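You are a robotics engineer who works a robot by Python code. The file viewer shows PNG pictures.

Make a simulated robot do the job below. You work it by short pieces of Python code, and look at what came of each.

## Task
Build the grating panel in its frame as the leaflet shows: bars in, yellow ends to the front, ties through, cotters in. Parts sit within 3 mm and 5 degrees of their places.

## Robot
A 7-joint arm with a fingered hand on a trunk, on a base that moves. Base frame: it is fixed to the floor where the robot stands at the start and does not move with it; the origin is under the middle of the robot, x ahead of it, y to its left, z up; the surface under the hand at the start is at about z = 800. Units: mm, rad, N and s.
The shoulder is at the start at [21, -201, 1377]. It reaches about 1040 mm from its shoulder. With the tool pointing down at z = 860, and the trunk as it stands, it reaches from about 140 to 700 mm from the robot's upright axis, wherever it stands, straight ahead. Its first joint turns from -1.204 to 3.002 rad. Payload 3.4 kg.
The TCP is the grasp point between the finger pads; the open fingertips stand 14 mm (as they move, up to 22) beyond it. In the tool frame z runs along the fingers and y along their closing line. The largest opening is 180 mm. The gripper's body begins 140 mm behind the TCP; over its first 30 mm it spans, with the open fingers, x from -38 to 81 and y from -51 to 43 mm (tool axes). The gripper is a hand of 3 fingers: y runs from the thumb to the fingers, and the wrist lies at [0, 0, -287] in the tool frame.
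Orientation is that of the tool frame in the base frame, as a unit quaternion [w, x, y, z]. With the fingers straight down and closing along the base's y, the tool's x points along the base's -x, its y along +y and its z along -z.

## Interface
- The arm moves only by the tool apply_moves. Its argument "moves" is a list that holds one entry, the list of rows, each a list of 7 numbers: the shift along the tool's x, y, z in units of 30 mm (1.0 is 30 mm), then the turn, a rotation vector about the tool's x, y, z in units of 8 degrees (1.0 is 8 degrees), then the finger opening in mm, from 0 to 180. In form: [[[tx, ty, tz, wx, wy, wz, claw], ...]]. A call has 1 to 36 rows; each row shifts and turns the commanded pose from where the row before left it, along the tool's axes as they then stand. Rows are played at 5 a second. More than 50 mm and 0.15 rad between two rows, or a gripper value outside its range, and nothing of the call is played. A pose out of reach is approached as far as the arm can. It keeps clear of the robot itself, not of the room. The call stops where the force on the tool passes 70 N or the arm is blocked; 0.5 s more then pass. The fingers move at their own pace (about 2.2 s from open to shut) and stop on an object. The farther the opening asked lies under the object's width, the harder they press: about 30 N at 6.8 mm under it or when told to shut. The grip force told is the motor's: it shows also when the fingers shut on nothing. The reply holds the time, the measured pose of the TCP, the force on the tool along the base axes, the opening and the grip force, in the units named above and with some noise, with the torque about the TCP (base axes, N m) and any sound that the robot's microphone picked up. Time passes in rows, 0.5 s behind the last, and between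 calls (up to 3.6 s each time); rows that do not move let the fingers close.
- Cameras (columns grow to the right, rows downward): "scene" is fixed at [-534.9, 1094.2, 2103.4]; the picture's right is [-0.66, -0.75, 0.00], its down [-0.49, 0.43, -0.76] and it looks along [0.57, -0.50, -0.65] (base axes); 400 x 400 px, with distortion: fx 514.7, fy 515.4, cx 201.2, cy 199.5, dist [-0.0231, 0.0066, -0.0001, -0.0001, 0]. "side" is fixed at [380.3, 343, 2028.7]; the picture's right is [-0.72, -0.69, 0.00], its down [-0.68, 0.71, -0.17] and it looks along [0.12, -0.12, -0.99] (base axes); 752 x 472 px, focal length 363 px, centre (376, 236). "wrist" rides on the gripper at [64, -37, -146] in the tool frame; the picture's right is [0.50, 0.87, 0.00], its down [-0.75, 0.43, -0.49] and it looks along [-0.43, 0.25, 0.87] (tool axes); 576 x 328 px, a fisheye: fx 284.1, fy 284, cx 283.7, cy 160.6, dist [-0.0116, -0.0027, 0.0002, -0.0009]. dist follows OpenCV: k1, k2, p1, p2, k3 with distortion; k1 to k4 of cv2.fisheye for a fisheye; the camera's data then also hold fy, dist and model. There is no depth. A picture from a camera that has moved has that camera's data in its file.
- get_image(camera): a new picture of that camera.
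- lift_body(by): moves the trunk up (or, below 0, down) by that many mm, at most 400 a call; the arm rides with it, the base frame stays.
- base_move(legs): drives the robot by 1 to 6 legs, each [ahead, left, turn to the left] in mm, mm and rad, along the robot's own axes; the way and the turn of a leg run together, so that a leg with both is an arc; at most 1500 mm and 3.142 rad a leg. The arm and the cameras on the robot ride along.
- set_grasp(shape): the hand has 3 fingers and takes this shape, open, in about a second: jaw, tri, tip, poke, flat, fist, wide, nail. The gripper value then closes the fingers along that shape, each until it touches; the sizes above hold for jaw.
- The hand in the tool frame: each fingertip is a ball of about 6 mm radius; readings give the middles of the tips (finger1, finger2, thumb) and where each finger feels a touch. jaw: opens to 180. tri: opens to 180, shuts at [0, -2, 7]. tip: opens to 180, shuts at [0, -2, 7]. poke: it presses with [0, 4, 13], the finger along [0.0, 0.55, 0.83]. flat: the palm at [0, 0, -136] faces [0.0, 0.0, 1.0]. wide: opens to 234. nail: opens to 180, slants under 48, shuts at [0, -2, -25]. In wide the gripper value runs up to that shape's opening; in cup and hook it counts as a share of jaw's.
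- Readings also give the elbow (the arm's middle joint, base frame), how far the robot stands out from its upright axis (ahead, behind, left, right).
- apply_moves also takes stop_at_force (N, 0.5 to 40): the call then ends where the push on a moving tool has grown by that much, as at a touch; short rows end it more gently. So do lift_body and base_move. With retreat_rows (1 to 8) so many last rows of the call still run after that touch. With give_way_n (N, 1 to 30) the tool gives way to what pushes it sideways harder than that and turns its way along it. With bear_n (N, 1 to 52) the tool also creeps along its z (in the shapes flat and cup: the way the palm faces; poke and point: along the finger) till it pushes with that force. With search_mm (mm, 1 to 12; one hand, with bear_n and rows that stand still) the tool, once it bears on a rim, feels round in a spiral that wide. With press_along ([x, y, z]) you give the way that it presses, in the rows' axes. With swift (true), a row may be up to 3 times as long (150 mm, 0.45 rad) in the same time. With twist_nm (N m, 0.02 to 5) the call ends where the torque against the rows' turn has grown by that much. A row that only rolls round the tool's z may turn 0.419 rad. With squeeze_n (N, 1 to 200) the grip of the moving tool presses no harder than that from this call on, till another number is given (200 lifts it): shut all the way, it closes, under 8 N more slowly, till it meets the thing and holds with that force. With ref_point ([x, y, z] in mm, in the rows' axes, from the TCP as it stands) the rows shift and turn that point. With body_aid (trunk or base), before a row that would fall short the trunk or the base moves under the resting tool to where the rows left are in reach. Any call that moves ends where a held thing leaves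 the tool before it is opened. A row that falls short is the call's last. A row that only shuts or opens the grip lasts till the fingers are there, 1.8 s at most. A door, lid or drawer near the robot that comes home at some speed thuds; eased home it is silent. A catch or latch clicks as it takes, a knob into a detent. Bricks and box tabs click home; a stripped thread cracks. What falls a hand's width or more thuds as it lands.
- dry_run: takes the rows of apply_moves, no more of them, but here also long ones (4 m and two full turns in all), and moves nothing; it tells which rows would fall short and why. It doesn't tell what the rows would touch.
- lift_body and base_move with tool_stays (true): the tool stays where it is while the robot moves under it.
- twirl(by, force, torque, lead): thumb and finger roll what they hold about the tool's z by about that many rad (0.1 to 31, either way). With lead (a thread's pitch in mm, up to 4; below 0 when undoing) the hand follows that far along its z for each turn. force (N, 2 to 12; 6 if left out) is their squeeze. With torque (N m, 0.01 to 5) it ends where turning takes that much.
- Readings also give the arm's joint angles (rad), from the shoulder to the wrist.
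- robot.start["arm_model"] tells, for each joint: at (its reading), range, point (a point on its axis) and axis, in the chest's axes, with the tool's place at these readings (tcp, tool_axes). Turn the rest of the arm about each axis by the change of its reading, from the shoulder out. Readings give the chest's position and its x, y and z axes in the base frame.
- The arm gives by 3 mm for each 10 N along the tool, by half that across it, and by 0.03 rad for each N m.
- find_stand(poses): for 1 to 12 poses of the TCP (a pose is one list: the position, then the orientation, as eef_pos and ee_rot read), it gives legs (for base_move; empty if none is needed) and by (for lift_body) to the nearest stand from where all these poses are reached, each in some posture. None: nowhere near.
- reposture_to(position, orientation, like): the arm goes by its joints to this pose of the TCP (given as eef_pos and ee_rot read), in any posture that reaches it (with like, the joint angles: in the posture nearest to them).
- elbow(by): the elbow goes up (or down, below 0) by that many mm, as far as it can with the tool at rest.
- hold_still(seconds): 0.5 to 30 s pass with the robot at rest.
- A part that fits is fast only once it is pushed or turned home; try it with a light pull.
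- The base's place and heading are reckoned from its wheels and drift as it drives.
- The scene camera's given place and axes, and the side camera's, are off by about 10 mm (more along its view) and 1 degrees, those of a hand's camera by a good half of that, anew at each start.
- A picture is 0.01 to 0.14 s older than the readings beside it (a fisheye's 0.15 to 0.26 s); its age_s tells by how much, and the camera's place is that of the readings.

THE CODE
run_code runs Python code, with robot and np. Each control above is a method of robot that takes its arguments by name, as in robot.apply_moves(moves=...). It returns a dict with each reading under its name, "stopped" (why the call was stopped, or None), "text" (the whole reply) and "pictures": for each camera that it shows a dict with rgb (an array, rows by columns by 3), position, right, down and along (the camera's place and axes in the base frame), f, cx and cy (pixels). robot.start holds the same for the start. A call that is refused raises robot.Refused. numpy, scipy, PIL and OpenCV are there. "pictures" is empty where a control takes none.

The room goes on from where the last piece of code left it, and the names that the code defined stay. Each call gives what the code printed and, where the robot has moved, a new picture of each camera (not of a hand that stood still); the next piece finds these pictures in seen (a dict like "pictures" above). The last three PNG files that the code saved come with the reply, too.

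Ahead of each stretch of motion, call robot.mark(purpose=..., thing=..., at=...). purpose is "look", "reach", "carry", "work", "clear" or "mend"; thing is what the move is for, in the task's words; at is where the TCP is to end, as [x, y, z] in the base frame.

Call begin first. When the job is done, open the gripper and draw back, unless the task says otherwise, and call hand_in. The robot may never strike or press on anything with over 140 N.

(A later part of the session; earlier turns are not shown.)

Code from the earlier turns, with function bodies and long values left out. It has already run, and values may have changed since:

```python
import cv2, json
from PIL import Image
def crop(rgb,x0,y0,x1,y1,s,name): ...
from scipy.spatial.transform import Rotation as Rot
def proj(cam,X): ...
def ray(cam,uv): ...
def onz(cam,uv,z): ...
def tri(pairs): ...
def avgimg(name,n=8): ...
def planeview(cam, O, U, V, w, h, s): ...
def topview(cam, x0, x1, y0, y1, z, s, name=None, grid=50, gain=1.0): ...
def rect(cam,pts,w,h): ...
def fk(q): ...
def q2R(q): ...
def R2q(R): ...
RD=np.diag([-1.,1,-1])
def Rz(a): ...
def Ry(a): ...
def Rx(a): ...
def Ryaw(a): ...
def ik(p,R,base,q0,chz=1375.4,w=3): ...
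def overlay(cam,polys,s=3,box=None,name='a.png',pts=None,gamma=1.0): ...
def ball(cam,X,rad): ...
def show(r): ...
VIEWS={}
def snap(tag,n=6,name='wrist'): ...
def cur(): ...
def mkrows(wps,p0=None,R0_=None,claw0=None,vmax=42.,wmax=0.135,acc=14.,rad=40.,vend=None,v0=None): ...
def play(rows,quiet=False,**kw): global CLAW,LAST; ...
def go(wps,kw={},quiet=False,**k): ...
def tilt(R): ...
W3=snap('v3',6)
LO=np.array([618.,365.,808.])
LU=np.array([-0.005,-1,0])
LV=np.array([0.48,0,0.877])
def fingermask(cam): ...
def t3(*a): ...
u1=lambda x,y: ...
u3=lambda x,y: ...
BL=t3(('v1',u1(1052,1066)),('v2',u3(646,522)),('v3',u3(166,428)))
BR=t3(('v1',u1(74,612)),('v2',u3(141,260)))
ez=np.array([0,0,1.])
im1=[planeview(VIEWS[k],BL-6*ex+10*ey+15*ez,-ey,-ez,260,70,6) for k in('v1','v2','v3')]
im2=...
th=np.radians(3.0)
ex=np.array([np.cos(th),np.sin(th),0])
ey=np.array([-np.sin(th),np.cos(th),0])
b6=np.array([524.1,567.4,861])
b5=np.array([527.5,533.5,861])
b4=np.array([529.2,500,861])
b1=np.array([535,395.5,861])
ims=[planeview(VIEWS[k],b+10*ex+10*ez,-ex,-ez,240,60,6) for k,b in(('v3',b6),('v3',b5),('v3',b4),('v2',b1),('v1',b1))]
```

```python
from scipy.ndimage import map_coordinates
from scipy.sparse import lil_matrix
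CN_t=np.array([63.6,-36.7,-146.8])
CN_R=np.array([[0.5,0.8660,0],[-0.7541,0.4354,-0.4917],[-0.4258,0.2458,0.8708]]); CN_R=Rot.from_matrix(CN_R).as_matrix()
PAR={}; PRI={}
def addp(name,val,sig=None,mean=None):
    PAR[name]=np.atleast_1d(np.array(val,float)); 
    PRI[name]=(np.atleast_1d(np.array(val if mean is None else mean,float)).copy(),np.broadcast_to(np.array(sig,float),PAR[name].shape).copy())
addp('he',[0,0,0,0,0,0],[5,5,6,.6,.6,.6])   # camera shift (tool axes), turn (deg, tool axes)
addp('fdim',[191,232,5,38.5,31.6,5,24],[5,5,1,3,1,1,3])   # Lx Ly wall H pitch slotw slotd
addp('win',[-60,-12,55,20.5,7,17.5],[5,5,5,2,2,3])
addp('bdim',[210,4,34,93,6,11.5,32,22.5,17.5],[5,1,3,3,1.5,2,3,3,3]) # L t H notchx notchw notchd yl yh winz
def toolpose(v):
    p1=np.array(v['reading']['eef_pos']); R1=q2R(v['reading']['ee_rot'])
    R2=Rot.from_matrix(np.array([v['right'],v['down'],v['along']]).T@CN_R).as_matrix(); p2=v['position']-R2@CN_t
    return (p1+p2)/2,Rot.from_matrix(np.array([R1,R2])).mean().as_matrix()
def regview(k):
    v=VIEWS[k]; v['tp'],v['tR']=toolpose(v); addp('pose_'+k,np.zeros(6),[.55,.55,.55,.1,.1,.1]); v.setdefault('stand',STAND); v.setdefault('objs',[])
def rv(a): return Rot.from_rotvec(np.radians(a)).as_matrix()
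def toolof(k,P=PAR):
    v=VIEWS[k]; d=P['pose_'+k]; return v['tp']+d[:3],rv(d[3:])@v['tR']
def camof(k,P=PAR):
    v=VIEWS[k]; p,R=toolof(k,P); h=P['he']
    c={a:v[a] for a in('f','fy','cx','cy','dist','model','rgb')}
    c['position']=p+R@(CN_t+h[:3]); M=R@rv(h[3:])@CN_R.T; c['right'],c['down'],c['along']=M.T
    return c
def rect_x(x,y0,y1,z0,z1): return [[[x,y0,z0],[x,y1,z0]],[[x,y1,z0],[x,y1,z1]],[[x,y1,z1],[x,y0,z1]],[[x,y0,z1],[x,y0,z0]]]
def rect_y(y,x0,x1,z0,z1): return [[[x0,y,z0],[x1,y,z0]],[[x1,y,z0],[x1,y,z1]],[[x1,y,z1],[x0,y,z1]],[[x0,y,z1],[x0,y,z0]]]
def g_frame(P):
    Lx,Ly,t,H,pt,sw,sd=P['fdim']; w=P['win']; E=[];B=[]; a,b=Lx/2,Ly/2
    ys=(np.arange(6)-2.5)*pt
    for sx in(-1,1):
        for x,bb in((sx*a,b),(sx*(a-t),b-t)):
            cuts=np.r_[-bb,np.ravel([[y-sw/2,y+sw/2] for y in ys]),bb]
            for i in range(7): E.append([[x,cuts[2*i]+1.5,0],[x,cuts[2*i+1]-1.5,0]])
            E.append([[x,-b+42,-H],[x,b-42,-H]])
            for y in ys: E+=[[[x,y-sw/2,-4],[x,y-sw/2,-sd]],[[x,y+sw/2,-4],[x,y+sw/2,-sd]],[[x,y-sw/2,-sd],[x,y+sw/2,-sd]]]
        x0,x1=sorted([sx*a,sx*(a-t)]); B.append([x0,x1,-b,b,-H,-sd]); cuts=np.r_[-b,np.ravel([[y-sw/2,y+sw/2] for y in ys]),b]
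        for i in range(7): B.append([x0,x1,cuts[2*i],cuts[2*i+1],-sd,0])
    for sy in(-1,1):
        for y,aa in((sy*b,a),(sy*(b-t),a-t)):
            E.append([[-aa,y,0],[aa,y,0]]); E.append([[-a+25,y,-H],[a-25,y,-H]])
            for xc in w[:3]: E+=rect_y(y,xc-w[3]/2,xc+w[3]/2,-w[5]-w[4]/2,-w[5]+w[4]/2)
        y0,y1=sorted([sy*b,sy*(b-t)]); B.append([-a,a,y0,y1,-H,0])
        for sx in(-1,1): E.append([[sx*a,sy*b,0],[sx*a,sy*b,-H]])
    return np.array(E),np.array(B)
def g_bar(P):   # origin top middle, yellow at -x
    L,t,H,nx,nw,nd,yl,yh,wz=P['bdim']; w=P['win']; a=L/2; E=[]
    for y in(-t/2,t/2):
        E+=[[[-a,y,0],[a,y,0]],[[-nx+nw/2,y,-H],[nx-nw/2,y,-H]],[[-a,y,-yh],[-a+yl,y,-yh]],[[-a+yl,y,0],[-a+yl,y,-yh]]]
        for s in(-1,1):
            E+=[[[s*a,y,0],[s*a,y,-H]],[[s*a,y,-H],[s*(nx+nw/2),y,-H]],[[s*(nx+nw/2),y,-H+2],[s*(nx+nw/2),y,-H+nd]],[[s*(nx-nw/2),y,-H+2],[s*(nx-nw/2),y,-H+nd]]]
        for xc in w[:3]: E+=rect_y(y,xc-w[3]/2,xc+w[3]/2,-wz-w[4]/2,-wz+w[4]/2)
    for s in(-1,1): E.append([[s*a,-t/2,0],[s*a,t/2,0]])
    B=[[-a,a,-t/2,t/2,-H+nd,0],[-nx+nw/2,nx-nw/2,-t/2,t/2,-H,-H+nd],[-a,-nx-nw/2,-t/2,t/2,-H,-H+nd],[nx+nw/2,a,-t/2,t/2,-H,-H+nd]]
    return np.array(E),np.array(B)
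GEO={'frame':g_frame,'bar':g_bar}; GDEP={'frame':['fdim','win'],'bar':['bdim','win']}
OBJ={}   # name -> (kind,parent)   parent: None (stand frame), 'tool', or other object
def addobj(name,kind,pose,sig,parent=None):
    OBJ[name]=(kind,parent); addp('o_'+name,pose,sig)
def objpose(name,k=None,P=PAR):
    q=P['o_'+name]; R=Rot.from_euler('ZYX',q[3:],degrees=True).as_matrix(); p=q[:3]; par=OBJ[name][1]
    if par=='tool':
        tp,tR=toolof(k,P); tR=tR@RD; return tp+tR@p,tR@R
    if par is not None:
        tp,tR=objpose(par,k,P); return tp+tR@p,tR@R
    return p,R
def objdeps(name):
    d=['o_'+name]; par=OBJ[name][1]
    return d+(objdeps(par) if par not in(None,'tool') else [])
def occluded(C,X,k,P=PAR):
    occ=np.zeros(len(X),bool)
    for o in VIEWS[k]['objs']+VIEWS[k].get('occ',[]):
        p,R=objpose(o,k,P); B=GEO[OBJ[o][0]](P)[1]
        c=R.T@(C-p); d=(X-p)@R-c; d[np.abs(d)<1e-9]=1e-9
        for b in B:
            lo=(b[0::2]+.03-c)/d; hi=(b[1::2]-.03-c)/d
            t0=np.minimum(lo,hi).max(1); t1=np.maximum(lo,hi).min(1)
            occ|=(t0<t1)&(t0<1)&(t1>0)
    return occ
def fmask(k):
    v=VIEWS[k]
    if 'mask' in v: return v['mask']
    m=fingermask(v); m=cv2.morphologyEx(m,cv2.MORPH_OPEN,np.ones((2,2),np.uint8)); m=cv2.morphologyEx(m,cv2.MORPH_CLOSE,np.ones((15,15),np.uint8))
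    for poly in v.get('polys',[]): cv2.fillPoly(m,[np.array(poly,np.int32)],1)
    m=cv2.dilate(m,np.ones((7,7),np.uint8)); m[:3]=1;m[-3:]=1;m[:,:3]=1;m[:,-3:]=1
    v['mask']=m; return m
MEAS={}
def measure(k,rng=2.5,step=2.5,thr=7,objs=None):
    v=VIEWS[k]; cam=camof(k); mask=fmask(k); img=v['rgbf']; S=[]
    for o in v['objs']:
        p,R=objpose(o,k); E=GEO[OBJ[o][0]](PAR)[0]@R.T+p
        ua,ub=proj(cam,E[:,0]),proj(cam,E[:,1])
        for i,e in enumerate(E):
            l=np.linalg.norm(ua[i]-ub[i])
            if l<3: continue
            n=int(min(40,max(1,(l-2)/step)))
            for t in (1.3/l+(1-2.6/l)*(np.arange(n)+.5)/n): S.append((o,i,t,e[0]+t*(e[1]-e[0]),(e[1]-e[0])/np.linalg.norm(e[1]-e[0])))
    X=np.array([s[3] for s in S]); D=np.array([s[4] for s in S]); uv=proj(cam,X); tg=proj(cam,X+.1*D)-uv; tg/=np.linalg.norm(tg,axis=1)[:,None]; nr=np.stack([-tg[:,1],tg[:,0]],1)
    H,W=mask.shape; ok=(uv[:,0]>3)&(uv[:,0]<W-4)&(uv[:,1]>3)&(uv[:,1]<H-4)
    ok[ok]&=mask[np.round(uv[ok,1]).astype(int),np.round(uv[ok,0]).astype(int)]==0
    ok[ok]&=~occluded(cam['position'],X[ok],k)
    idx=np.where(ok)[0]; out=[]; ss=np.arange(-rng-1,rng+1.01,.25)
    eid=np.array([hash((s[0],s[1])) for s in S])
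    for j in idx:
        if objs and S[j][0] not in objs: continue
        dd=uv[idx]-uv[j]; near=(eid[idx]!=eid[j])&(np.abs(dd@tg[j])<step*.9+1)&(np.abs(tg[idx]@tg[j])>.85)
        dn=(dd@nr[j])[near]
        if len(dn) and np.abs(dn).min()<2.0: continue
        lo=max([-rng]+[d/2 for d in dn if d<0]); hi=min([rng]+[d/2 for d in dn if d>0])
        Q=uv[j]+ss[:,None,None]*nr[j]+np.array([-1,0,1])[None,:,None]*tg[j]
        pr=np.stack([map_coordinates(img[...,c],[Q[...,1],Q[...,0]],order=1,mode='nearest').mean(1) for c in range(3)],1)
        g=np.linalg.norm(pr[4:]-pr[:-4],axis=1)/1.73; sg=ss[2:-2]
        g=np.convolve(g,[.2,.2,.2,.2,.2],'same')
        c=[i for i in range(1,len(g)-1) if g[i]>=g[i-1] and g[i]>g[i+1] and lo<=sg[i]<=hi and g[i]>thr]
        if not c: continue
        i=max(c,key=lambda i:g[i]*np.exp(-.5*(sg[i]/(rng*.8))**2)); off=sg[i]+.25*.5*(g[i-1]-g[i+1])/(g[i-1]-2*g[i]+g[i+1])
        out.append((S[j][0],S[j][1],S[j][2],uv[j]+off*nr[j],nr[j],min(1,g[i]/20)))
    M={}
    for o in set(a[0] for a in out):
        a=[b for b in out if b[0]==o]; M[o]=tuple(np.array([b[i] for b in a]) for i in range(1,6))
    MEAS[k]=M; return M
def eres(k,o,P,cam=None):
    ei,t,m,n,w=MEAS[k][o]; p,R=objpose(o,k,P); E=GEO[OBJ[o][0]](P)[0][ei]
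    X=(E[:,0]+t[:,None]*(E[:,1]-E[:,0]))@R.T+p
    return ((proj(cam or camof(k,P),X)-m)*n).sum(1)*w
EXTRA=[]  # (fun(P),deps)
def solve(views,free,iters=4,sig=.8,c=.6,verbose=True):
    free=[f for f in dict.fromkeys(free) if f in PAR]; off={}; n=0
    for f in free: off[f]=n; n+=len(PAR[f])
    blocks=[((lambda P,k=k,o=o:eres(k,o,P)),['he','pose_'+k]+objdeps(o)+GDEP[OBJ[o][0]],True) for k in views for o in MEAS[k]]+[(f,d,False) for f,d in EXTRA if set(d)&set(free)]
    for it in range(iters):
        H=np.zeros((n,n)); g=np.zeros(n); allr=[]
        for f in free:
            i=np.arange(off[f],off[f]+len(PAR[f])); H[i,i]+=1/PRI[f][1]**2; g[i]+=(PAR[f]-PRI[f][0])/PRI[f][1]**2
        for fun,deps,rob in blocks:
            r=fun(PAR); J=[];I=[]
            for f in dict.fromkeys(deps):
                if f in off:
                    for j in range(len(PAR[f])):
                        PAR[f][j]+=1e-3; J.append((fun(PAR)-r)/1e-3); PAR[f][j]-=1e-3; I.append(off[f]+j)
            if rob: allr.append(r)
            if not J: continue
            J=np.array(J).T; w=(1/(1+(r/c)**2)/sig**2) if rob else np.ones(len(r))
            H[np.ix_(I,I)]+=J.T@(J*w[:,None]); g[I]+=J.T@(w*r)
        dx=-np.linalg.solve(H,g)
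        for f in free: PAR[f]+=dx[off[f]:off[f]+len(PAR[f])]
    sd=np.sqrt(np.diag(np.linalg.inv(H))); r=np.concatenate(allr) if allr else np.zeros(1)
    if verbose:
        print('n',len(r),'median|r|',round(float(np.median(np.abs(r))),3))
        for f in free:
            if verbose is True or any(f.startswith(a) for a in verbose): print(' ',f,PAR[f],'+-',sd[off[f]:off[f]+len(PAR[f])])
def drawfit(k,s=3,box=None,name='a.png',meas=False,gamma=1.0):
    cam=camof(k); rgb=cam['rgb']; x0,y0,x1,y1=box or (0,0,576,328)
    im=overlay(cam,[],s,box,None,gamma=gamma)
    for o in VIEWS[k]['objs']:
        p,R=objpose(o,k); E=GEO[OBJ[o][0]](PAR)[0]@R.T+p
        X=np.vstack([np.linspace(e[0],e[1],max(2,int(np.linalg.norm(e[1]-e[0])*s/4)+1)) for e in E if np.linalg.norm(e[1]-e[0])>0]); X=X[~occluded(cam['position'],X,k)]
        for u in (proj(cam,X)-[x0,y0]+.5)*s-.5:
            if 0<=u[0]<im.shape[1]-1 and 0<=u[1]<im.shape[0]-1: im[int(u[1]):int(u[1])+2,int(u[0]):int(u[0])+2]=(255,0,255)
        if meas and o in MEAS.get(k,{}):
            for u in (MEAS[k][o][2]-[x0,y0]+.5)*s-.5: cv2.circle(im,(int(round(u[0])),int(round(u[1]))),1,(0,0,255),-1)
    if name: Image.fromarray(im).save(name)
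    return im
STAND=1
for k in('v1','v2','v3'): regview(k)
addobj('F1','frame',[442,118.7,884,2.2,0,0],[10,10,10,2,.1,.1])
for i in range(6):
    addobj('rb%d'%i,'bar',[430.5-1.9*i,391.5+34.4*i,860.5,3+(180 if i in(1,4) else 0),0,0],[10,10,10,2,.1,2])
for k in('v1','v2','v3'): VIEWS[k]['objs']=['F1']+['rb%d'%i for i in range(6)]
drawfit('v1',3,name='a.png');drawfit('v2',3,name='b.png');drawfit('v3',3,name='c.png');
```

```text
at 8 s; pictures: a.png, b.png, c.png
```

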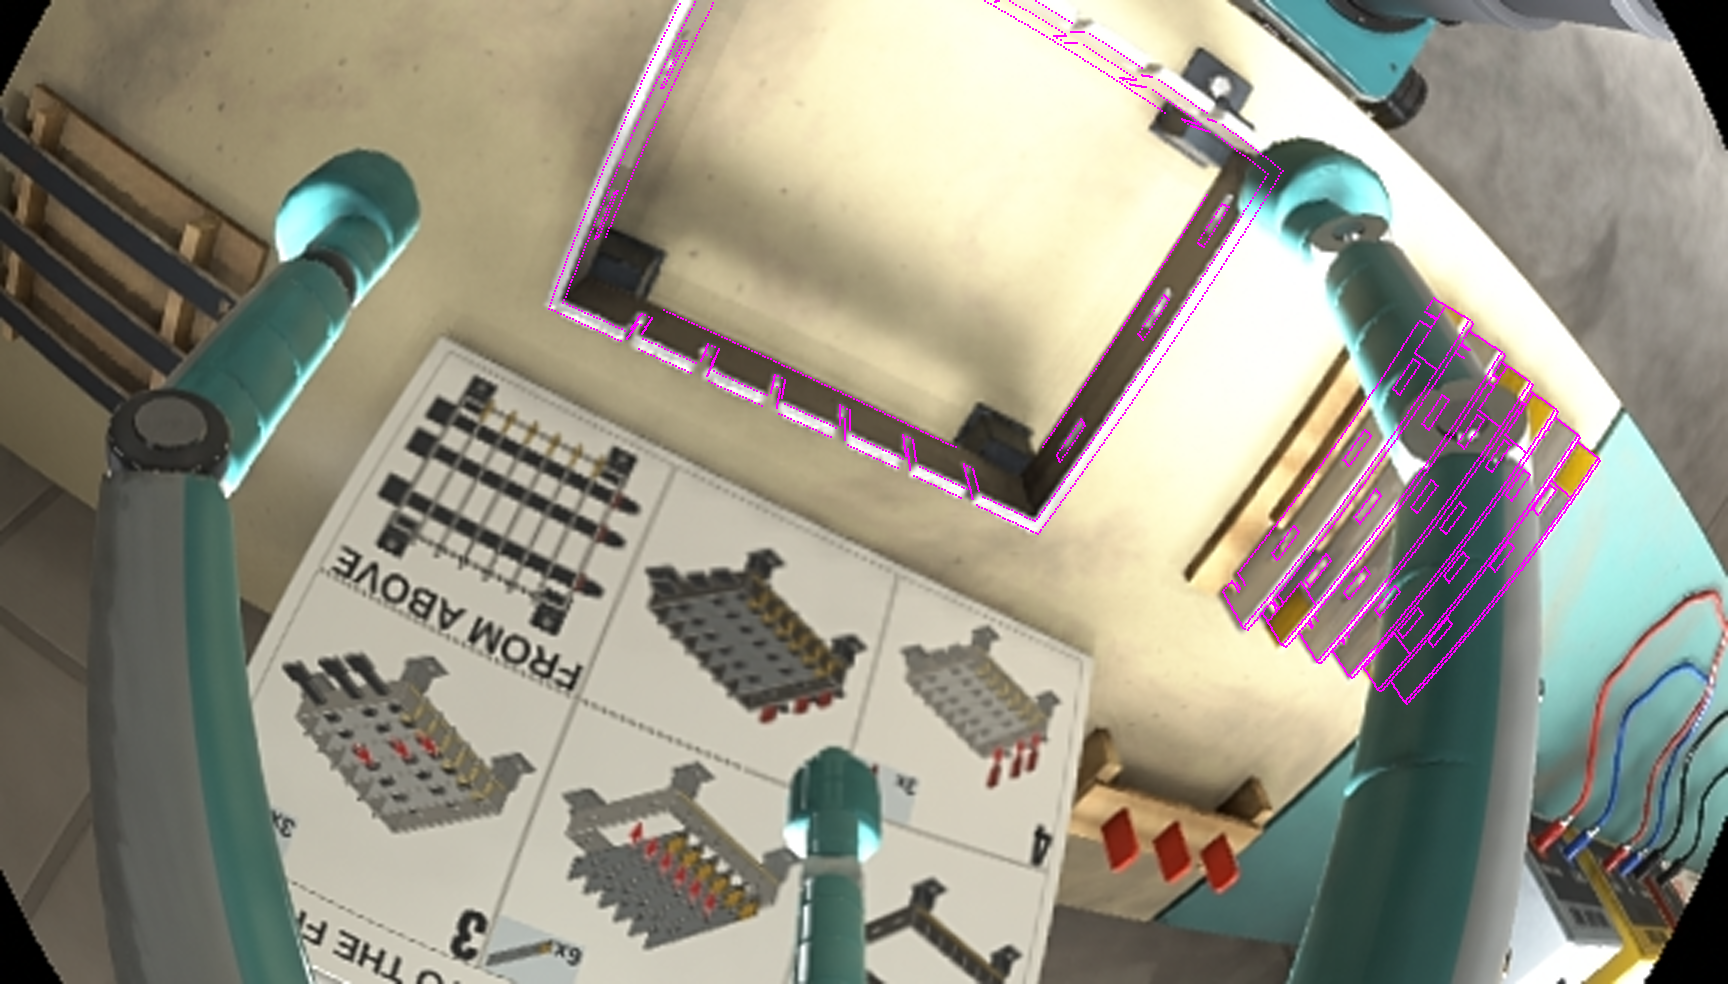

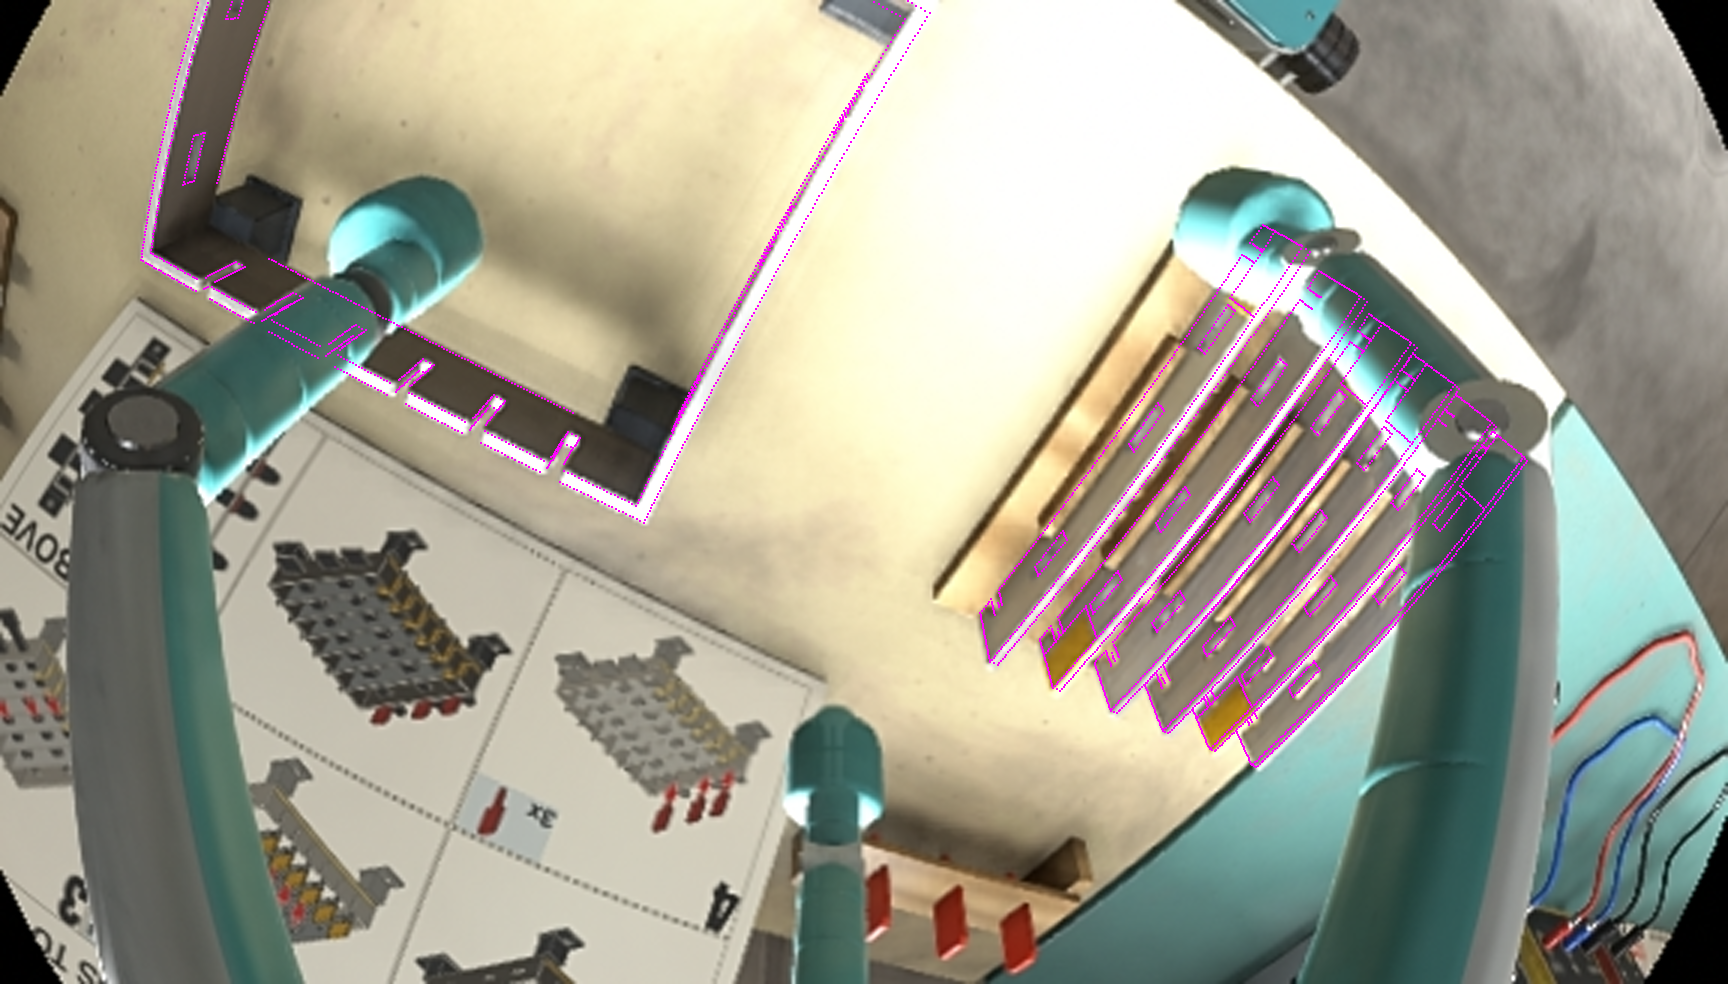

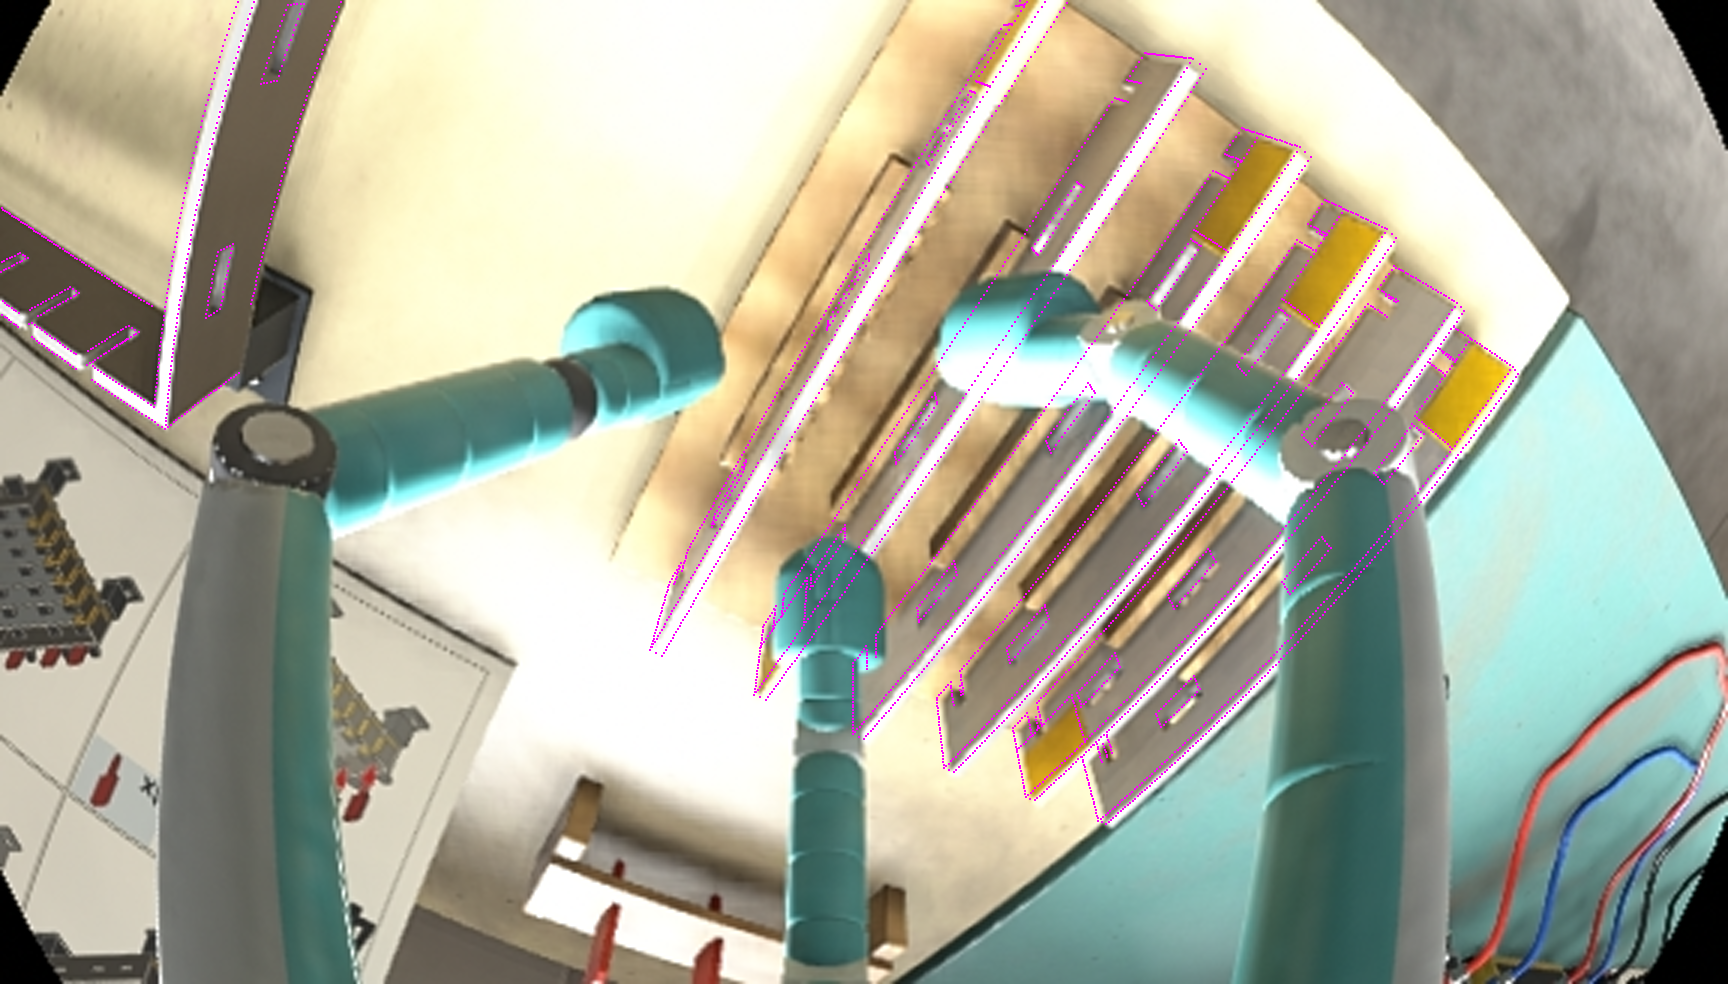

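```python
def P3(l): return [[x/3,y/3] for x,y in l]
POLY={180:[P3([(85,984),(90,470),(115,395),(180,380),(290,260),(275,215),(330,155),(395,150),(425,205),(350,310),(235,490),(240,700),(320,984)]),
 P3([(1290,984),(1370,700),(1400,480),(1325,290),(1240,215),(1255,150),(1320,135),(1395,195),(1400,250),(1480,380),(1530,405),(1545,520),(1545,800),(1505,984)]),
 P3([(790,984),(785,800),(820,745),(850,745),(882,800),(870,984)])],
150:[P3([(95,984),(65,650),(80,420),(120,385),(165,385),(335,275),(330,225),(400,175),(460,180),(487,245),(395,330),(205,500),(225,750),(305,984)]),
 P3([(1290,984),(1370,760),(1420,490),(1290,315),(1210,290),(1170,225),(1200,170),(1280,170),(1365,235),(1470,380),(1545,400),(1562,550),(1555,750),(1510,984)]),
 P3([(790,984),(787,760),(815,705),(850,705),(885,760),(870,984)])],
36:[P3([(165,984),(160,700),(205,470),(235,410),(330,405),(555,355),(570,310),(660,285),(715,315),(728,370),(580,440),(335,535),(330,800),(360,984)]),
 P3([(1235,984),(1285,530),(1110,405),(990,410),(935,360),(955,290),(1060,270),(1100,305),(1150,300),(1330,400),(1400,410),(1425,480),(1452,700),(1445,984)]),
 P3([(783,984),(775,590),(810,535),(850,535),(887,590),(872,984)])]}
for k,o in(('v1',180),('v2',150),('v3',36)): VIEWS[k]['polys']=POLY[o]; VIEWS[k].pop('mask',None)
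PAR['fdim'][0]=196; PAR['o_F1'][0]-=2.5
addp('leaf1',[618,0.3,28.7],[10,3,3])
def leafplane(P,name='leaf1'):
    x,yw,tl=P[name]; R=Rz(yw)@Ry(tl); return np.array([x,150,808.]),R
def leafmatch(k1,k2,name='leaf1',s=1.5):
    O,R=leafplane(PAR,name); U=-R[:,1]; V=-R[:,2]; O0=O-U*215-V*300
    G=[];Mk=[]
    for k in(k1,k2):
        c=camof(k); g=cv2.cvtColor(planeview(c,O0,U,V,415,290,s),cv2.COLOR_RGB2GRAY); c2=dict(c); c2['rgb']=(255*(1-fmask(k))).astype(np.uint8)
        Mk.append(planeview(c2,O0,U,V,415,290,s)>200); g=g.astype(np.float32); G.append(np.clip(128+(cv2.GaussianBlur(g,(0,0),1.2)-cv2.GaussianBlur(g,(0,0),6))*1.5,0,255).astype(np.uint8))
    m=cv2.erode((Mk[0]&Mk[1]).astype(np.uint8),np.ones((27,27),np.uint8))
    p=cv2.goodFeaturesToTrack(G[0],60,0.08,14,mask=m,blockSize=9)
    if p is None: return None
    q,st,er=cv2.calcOpticalFlowPyrLK(G[0],G[1],p,None,winSize=(23,23),maxLevel=1); ok=(st[:,0]==1)&(er[:,0]<14)
    f=lambda p,k: proj(camof(k),O0+np.outer((p[:,0]+.5)/s,U)+np.outer((p[:,1]+.5)/s,V))
    return f(p[ok,0],k1),f(q[ok,0],k2)
def addleaf(k1,k2,name='leaf1'):
    m=leafmatch(k1,k2,name)
    if m is None or len(m[0])<3: return
    def fun(P,m=m):
        O,R=leafplane(P,name); c=camof(k1,P); d=ray(c,m[0]); X=c['position']+d*(((O-c['position'])@R[:,0])/(d@R[:,0]))[:,None]
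        r=(proj(camof(k2,P),X)-m[1]).ravel(); return r/np.sqrt(1+(r/.6)**2)/.35
    EXTRA.append((fun,['he',name,'pose_'+k1,'pose_'+k2])); print(k1,k2,len(m[0]),np.std(fun(PAR))*.35)
V1=['v1','v2','v3']
addleaf('v1','v2');addleaf('v2','v3');addleaf('v1','v3')
fr=['he','leaf1','fdim','win','bdim','o_F1']+['o_rb%d'%i for i in range(6)]+['pose_'+k for k in V1]
for rng in(3,2,1.5):
    for k in V1: measure(k,rng)
    solve(V1,fr,verbose=rng==1.5)
print([np.std(f(PAR))*.35 for f,d in EXTRA])
drawfit('v1',6,(170,0,450,190),name='a.png',meas=True);drawfit('v3',5,(200,0,530,290),name='b.png',meas=True);
```

```text
v1 v2 57 0.26159484175059283
v2 v3 27 0.12648485640003032
v1 v3 19 0.28089660307656045
n 2242 median|r| 0.148
  he [ 1.   -1.99 -2.33  0.1  -0.08  0.2 ] +- [2.9  3.03 3.23 0.11 0.14 0.17]
  leaf1 [611.71  -0.78  29.65] +- [3.51 0.21 0.21]
  fdim [196.97 233.59   5.39  39.14  31.9    5.08  23.75] +- [0.53 0.57 0.1  0.22 0.12 0.35 0.46]
  win [-61.4  -12.13  57.63  20.74   6.39  17.62] +- [0.46 0.44 0.44 0.48 0.21 0.25]
  bdim [214.61   4.47  35.03  95.23   6.01  11.51  32.55  22.57  17.41] +- [0.75 0.08 0.4  0.4  0.44 2.   0.25 0.35 0.22]
  o_F1 [438.94 115.22 885.53   1.95  -0.03  -0.06] +- [2.94 3.08 3.19 0.16 0.09 0.09]
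  o_rb0 [433.2  390.29 858.3    3.41   0.02   0.18] +- [2.91 3.04 3.17 0.19 0.1  0.3 ]
  o_rb1 [431.47 425.97 858.5  183.5   -0.01  -0.22] +- [2.91 3.04 3.18 0.2  0.1  0.41]
  o_rb2 [428.88 461.42 858.74   3.41   0.    -0.16] +- [2.91 3.06 3.2  0.22 0.1  0.48]
  o_rb3 [426.67 497.3  858.34   3.5   -0.    -0.08] +- [2.93 3.08 3.2  0.23 0.1  0.54]
  o_rb4 [424.67 532.64 858.77 183.61   0.    -0.12] +- [2.95 3.11 3.21 0.26 0.1  0.68]
  o_rb5 [422.33 568.42 858.59   3.55  -0.     0.48] +- [2.96 3.16 3.23 0.31 0.1  1.11]
  pose_v1 [-0.08  0.21 -0.3   0.02 -0.05  0.02] +- [0.5  0.49 0.47 0.07 0.07 0.06]
  pose_v2 [ 0.18 -0.44 -0.09 -0.01  0.02 -0.  ] +- [0.34 0.34 0.35 0.06 0.07 0.06]
  pose_v3 [-0.1   0.21  0.42 -0.02  0.03 -0.02] +- [0.48 0.48 0.44 0.07 0.07 0.06]
[np.float64(0.08543649354427274), np.float64(0.06877872000081105), np.float64(0.07935000665373669)]
at 8 s; pictures: a.png, b.png
```

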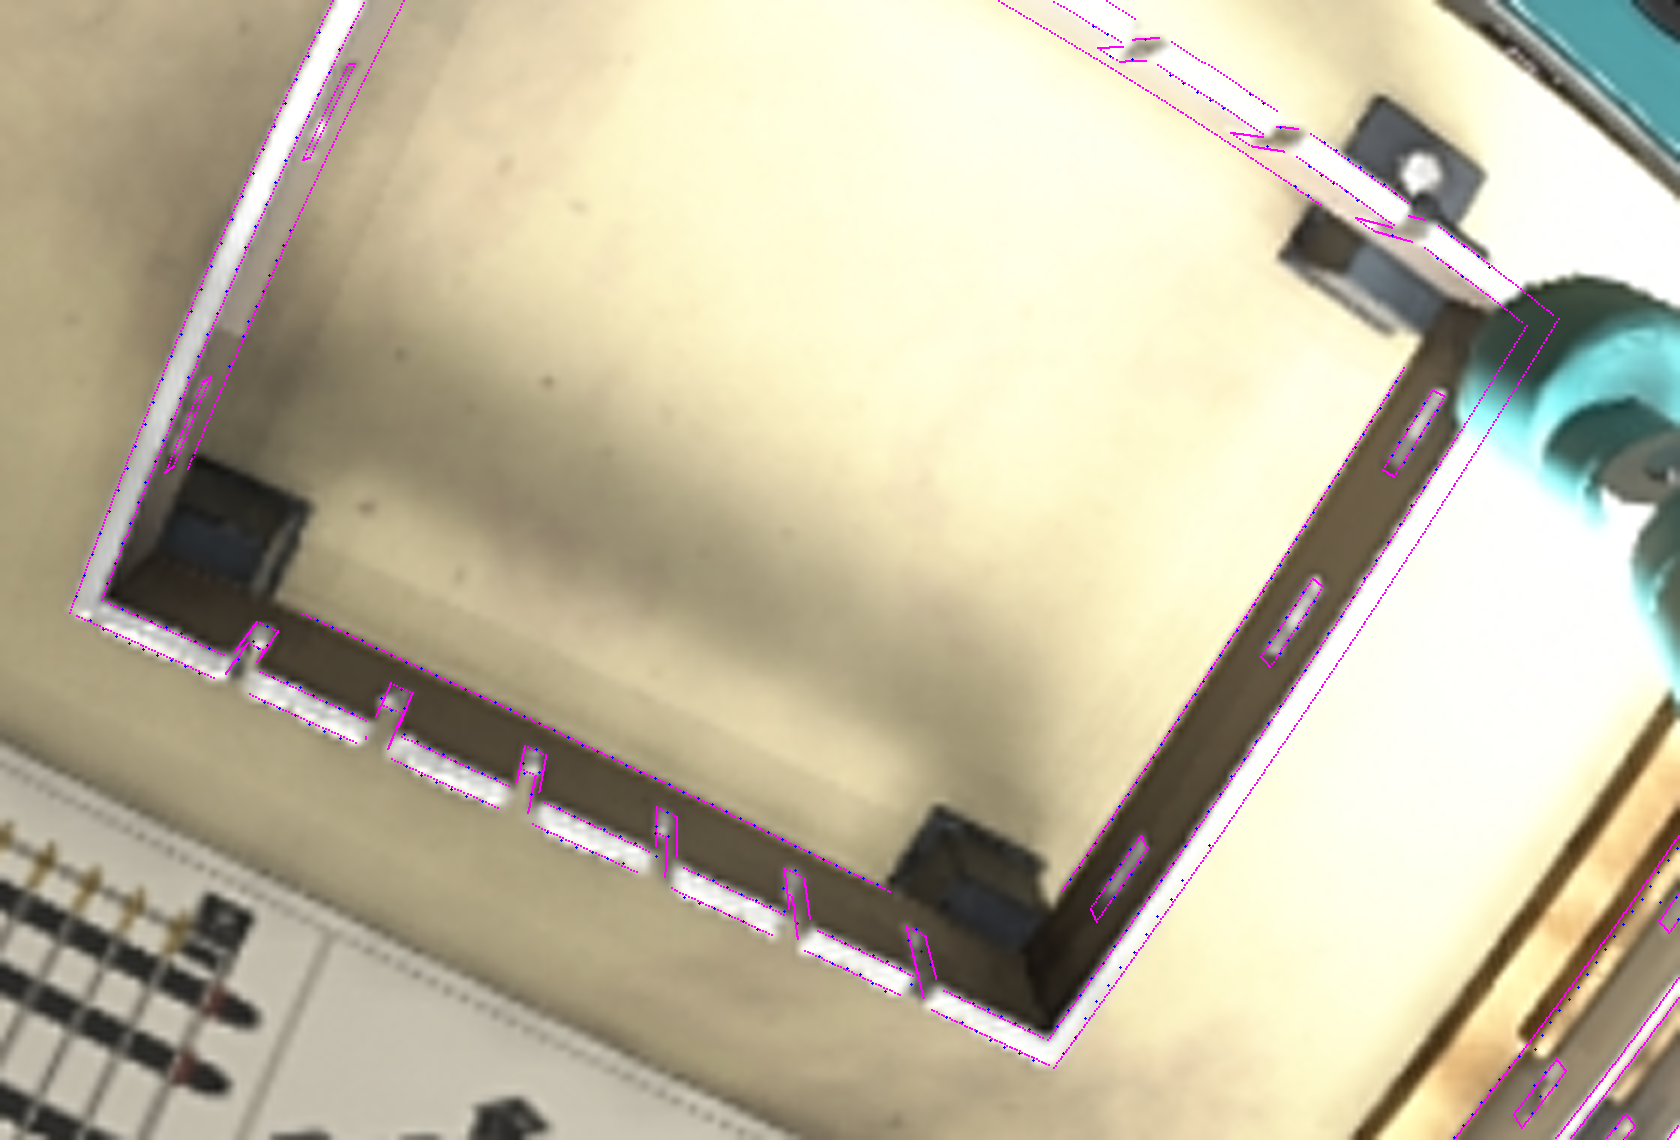

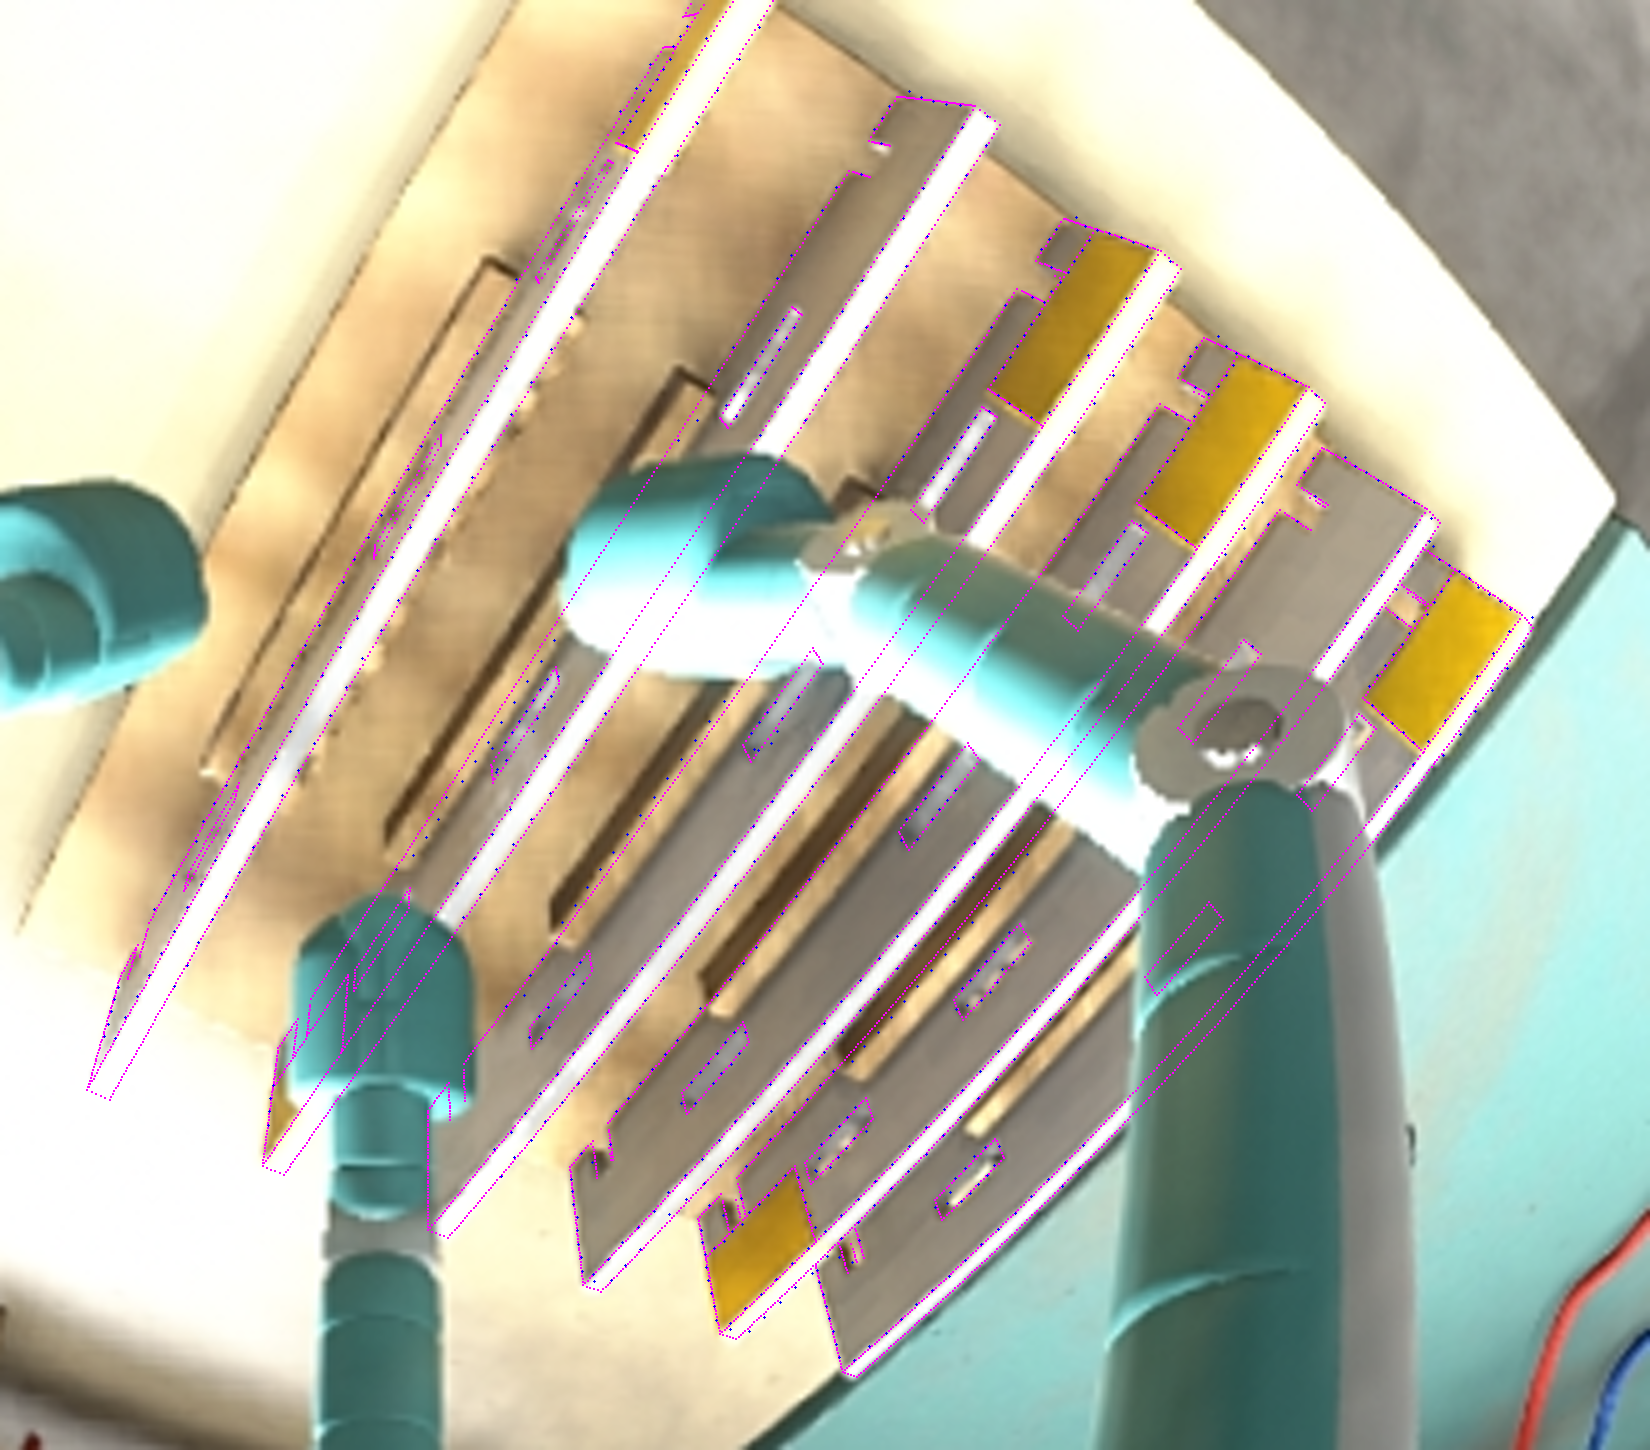

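```python
def toolcam(k,h):
    v=VIEWS[k]; c={a:v[a] for a in('f','fy','cx','cy','dist','model','rgb')}
    c['position']=CN_t+h[:3]; M=rv(h[3:])@CN_R.T; c['right'],c['down'],c['along']=M.T; return c
def tipsheet(h,views,name='a.png',rad=6.3):
    rows=[]
    for k in views:
        c=toolcam(k,h); row=[]
        for t in VIEWS[k]['reading']['fingertips']:
            u=np.round(proj(c,t)[0]).astype(int); b=(u[0]-32,u[1]-30,u[0]+32,u[1]+30)
            row.append(overlay(c,[ball(c,np.array(t),rad)],9,b,None,pts=[t],gamma=.8))
        rows.append(np.hstack(row))
    Image.fromarray(np.vstack(rows)).save(name)
rt=CN_R[0]; dn=CN_R[1]; al=CN_R[2]
h=np.r_[5*rt+0*dn+5*al,PAR['he'][3:]]; print(h)
tipsheet(h,V1)
```

```text
[ 0.37  5.56  4.35  0.1  -0.08  0.2 ]
at 8 s; pictures: a.png
```

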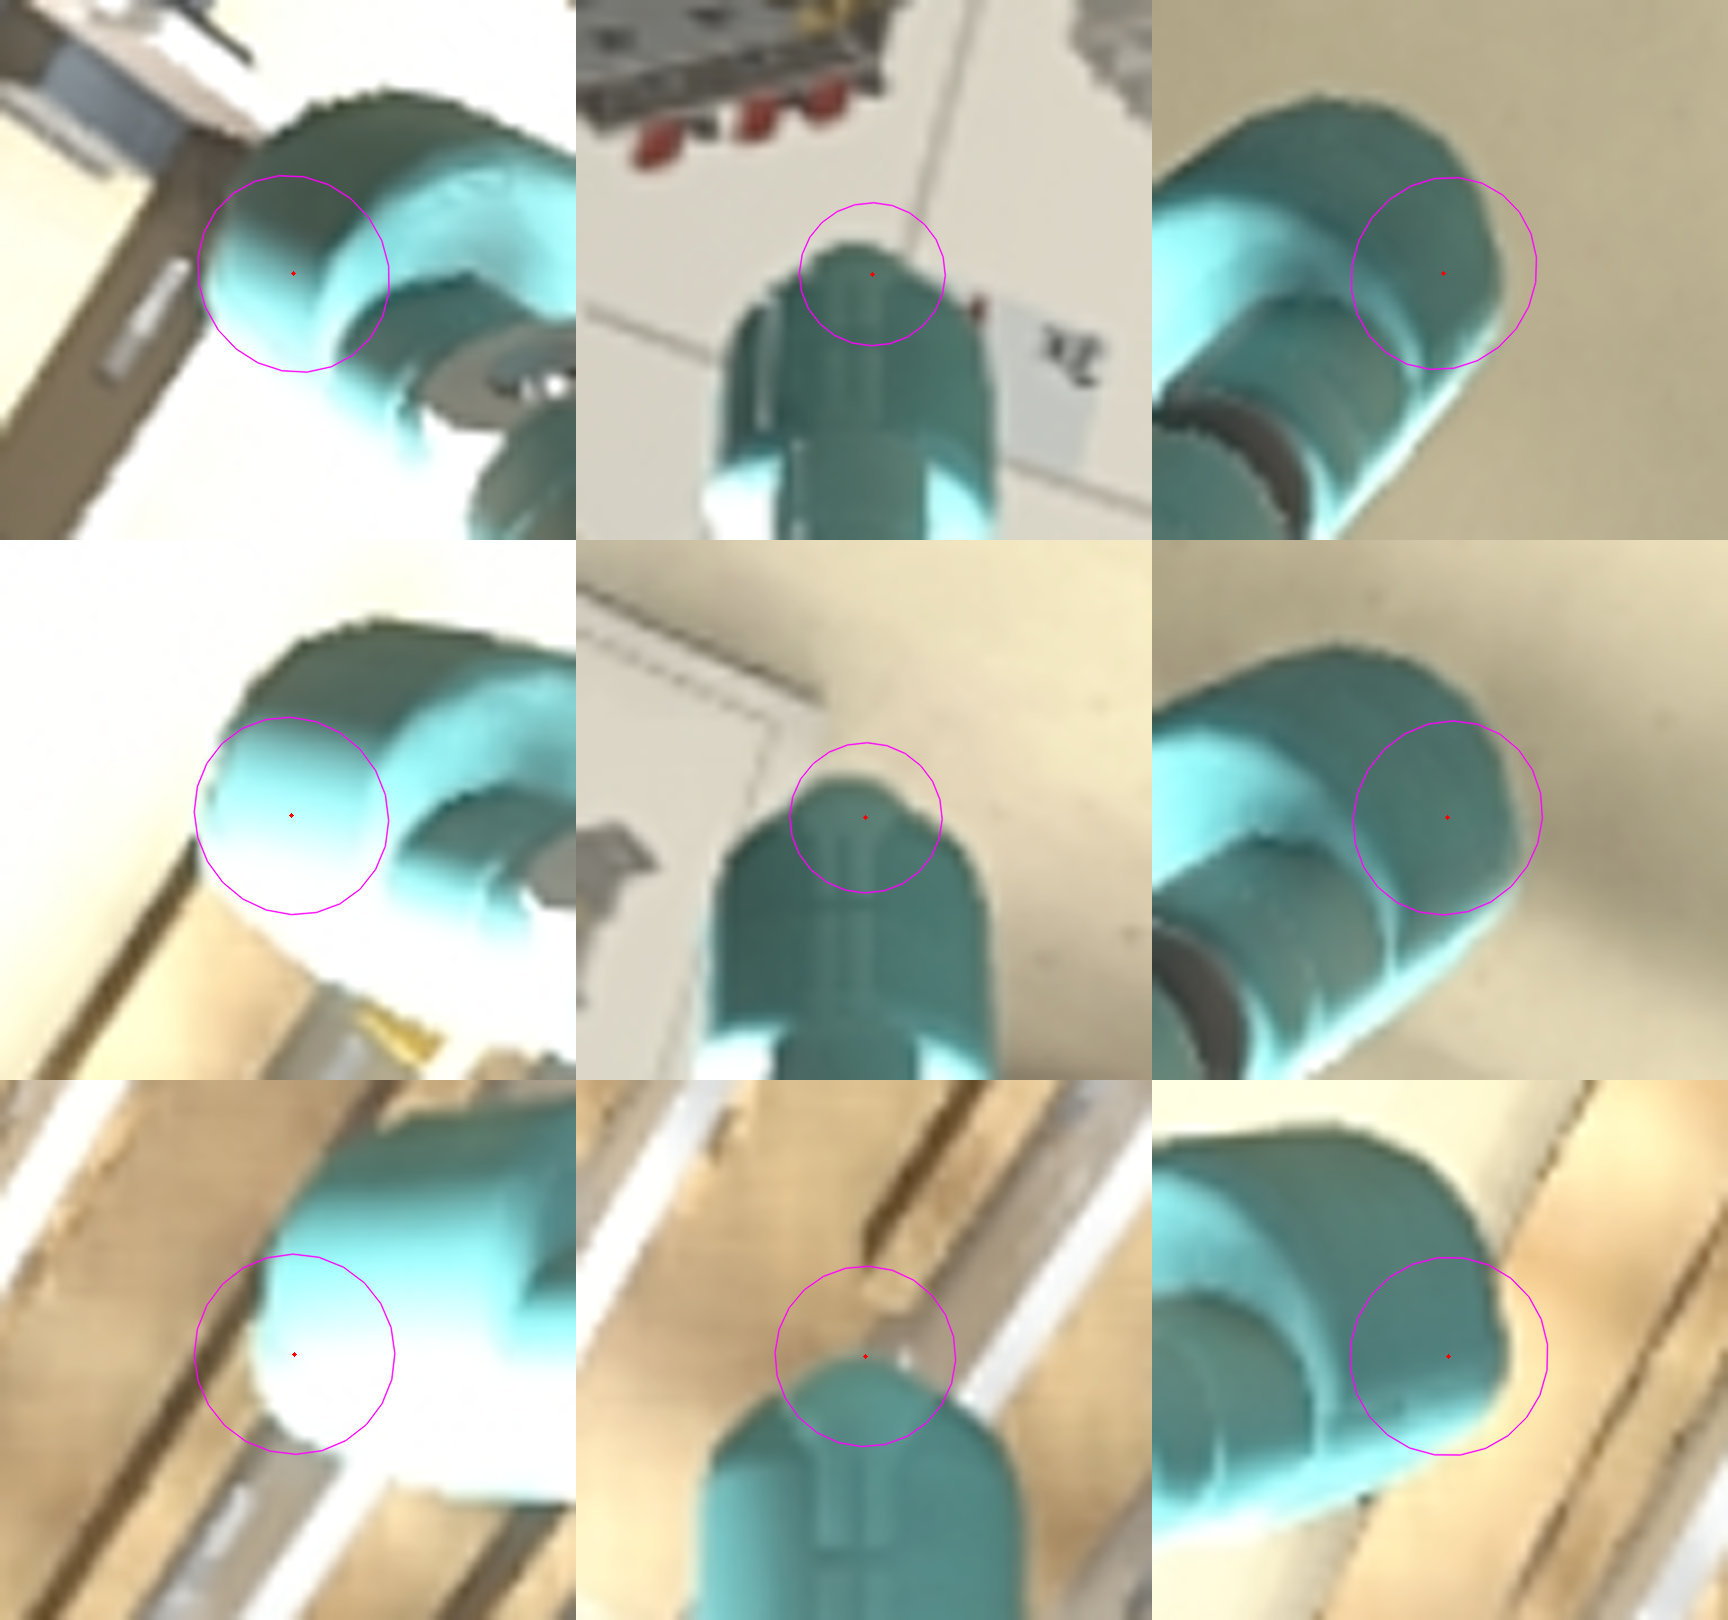

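```python
r=robot.get_image(camera='wrist'); print(r.keys(), r['text']); c=r['pictures']['wrist']; print(c['age_s'],c['position'],W3['position'])
d=np.abs(c['rgb'].astype(int)-W3['rgb']).astype(np.uint8)
Image.fromarray(np.vstack([cv2.resize(c['rgb'],None,fx=2,fy=2,interpolation=cv2.INTER_CUBIC),cv2.resize(np.clip(d.astype(int)*3,0,255).astype(np.uint8),None,fx=2,fy=2)])).save('a.png')
print(robot.dry_run(moves=[[[0,0,0,0,0,0,36]]])['text'])
```

```text
dict_keys(['stopped', 'text', 'taken', 'pictures']) taken
0.188 [ 366.   356.1 1047.1] [ 366.   356.1 1047.1]
every row is in reach
fingertips at the last pose, as now bent (base frame): [[405.0, 409.0, 893.0], [451.0, 412.0, 893.0], [430.0, 370.0, 893.0]]
at 8 s; pictures: scene, wrist, side, a.png
```

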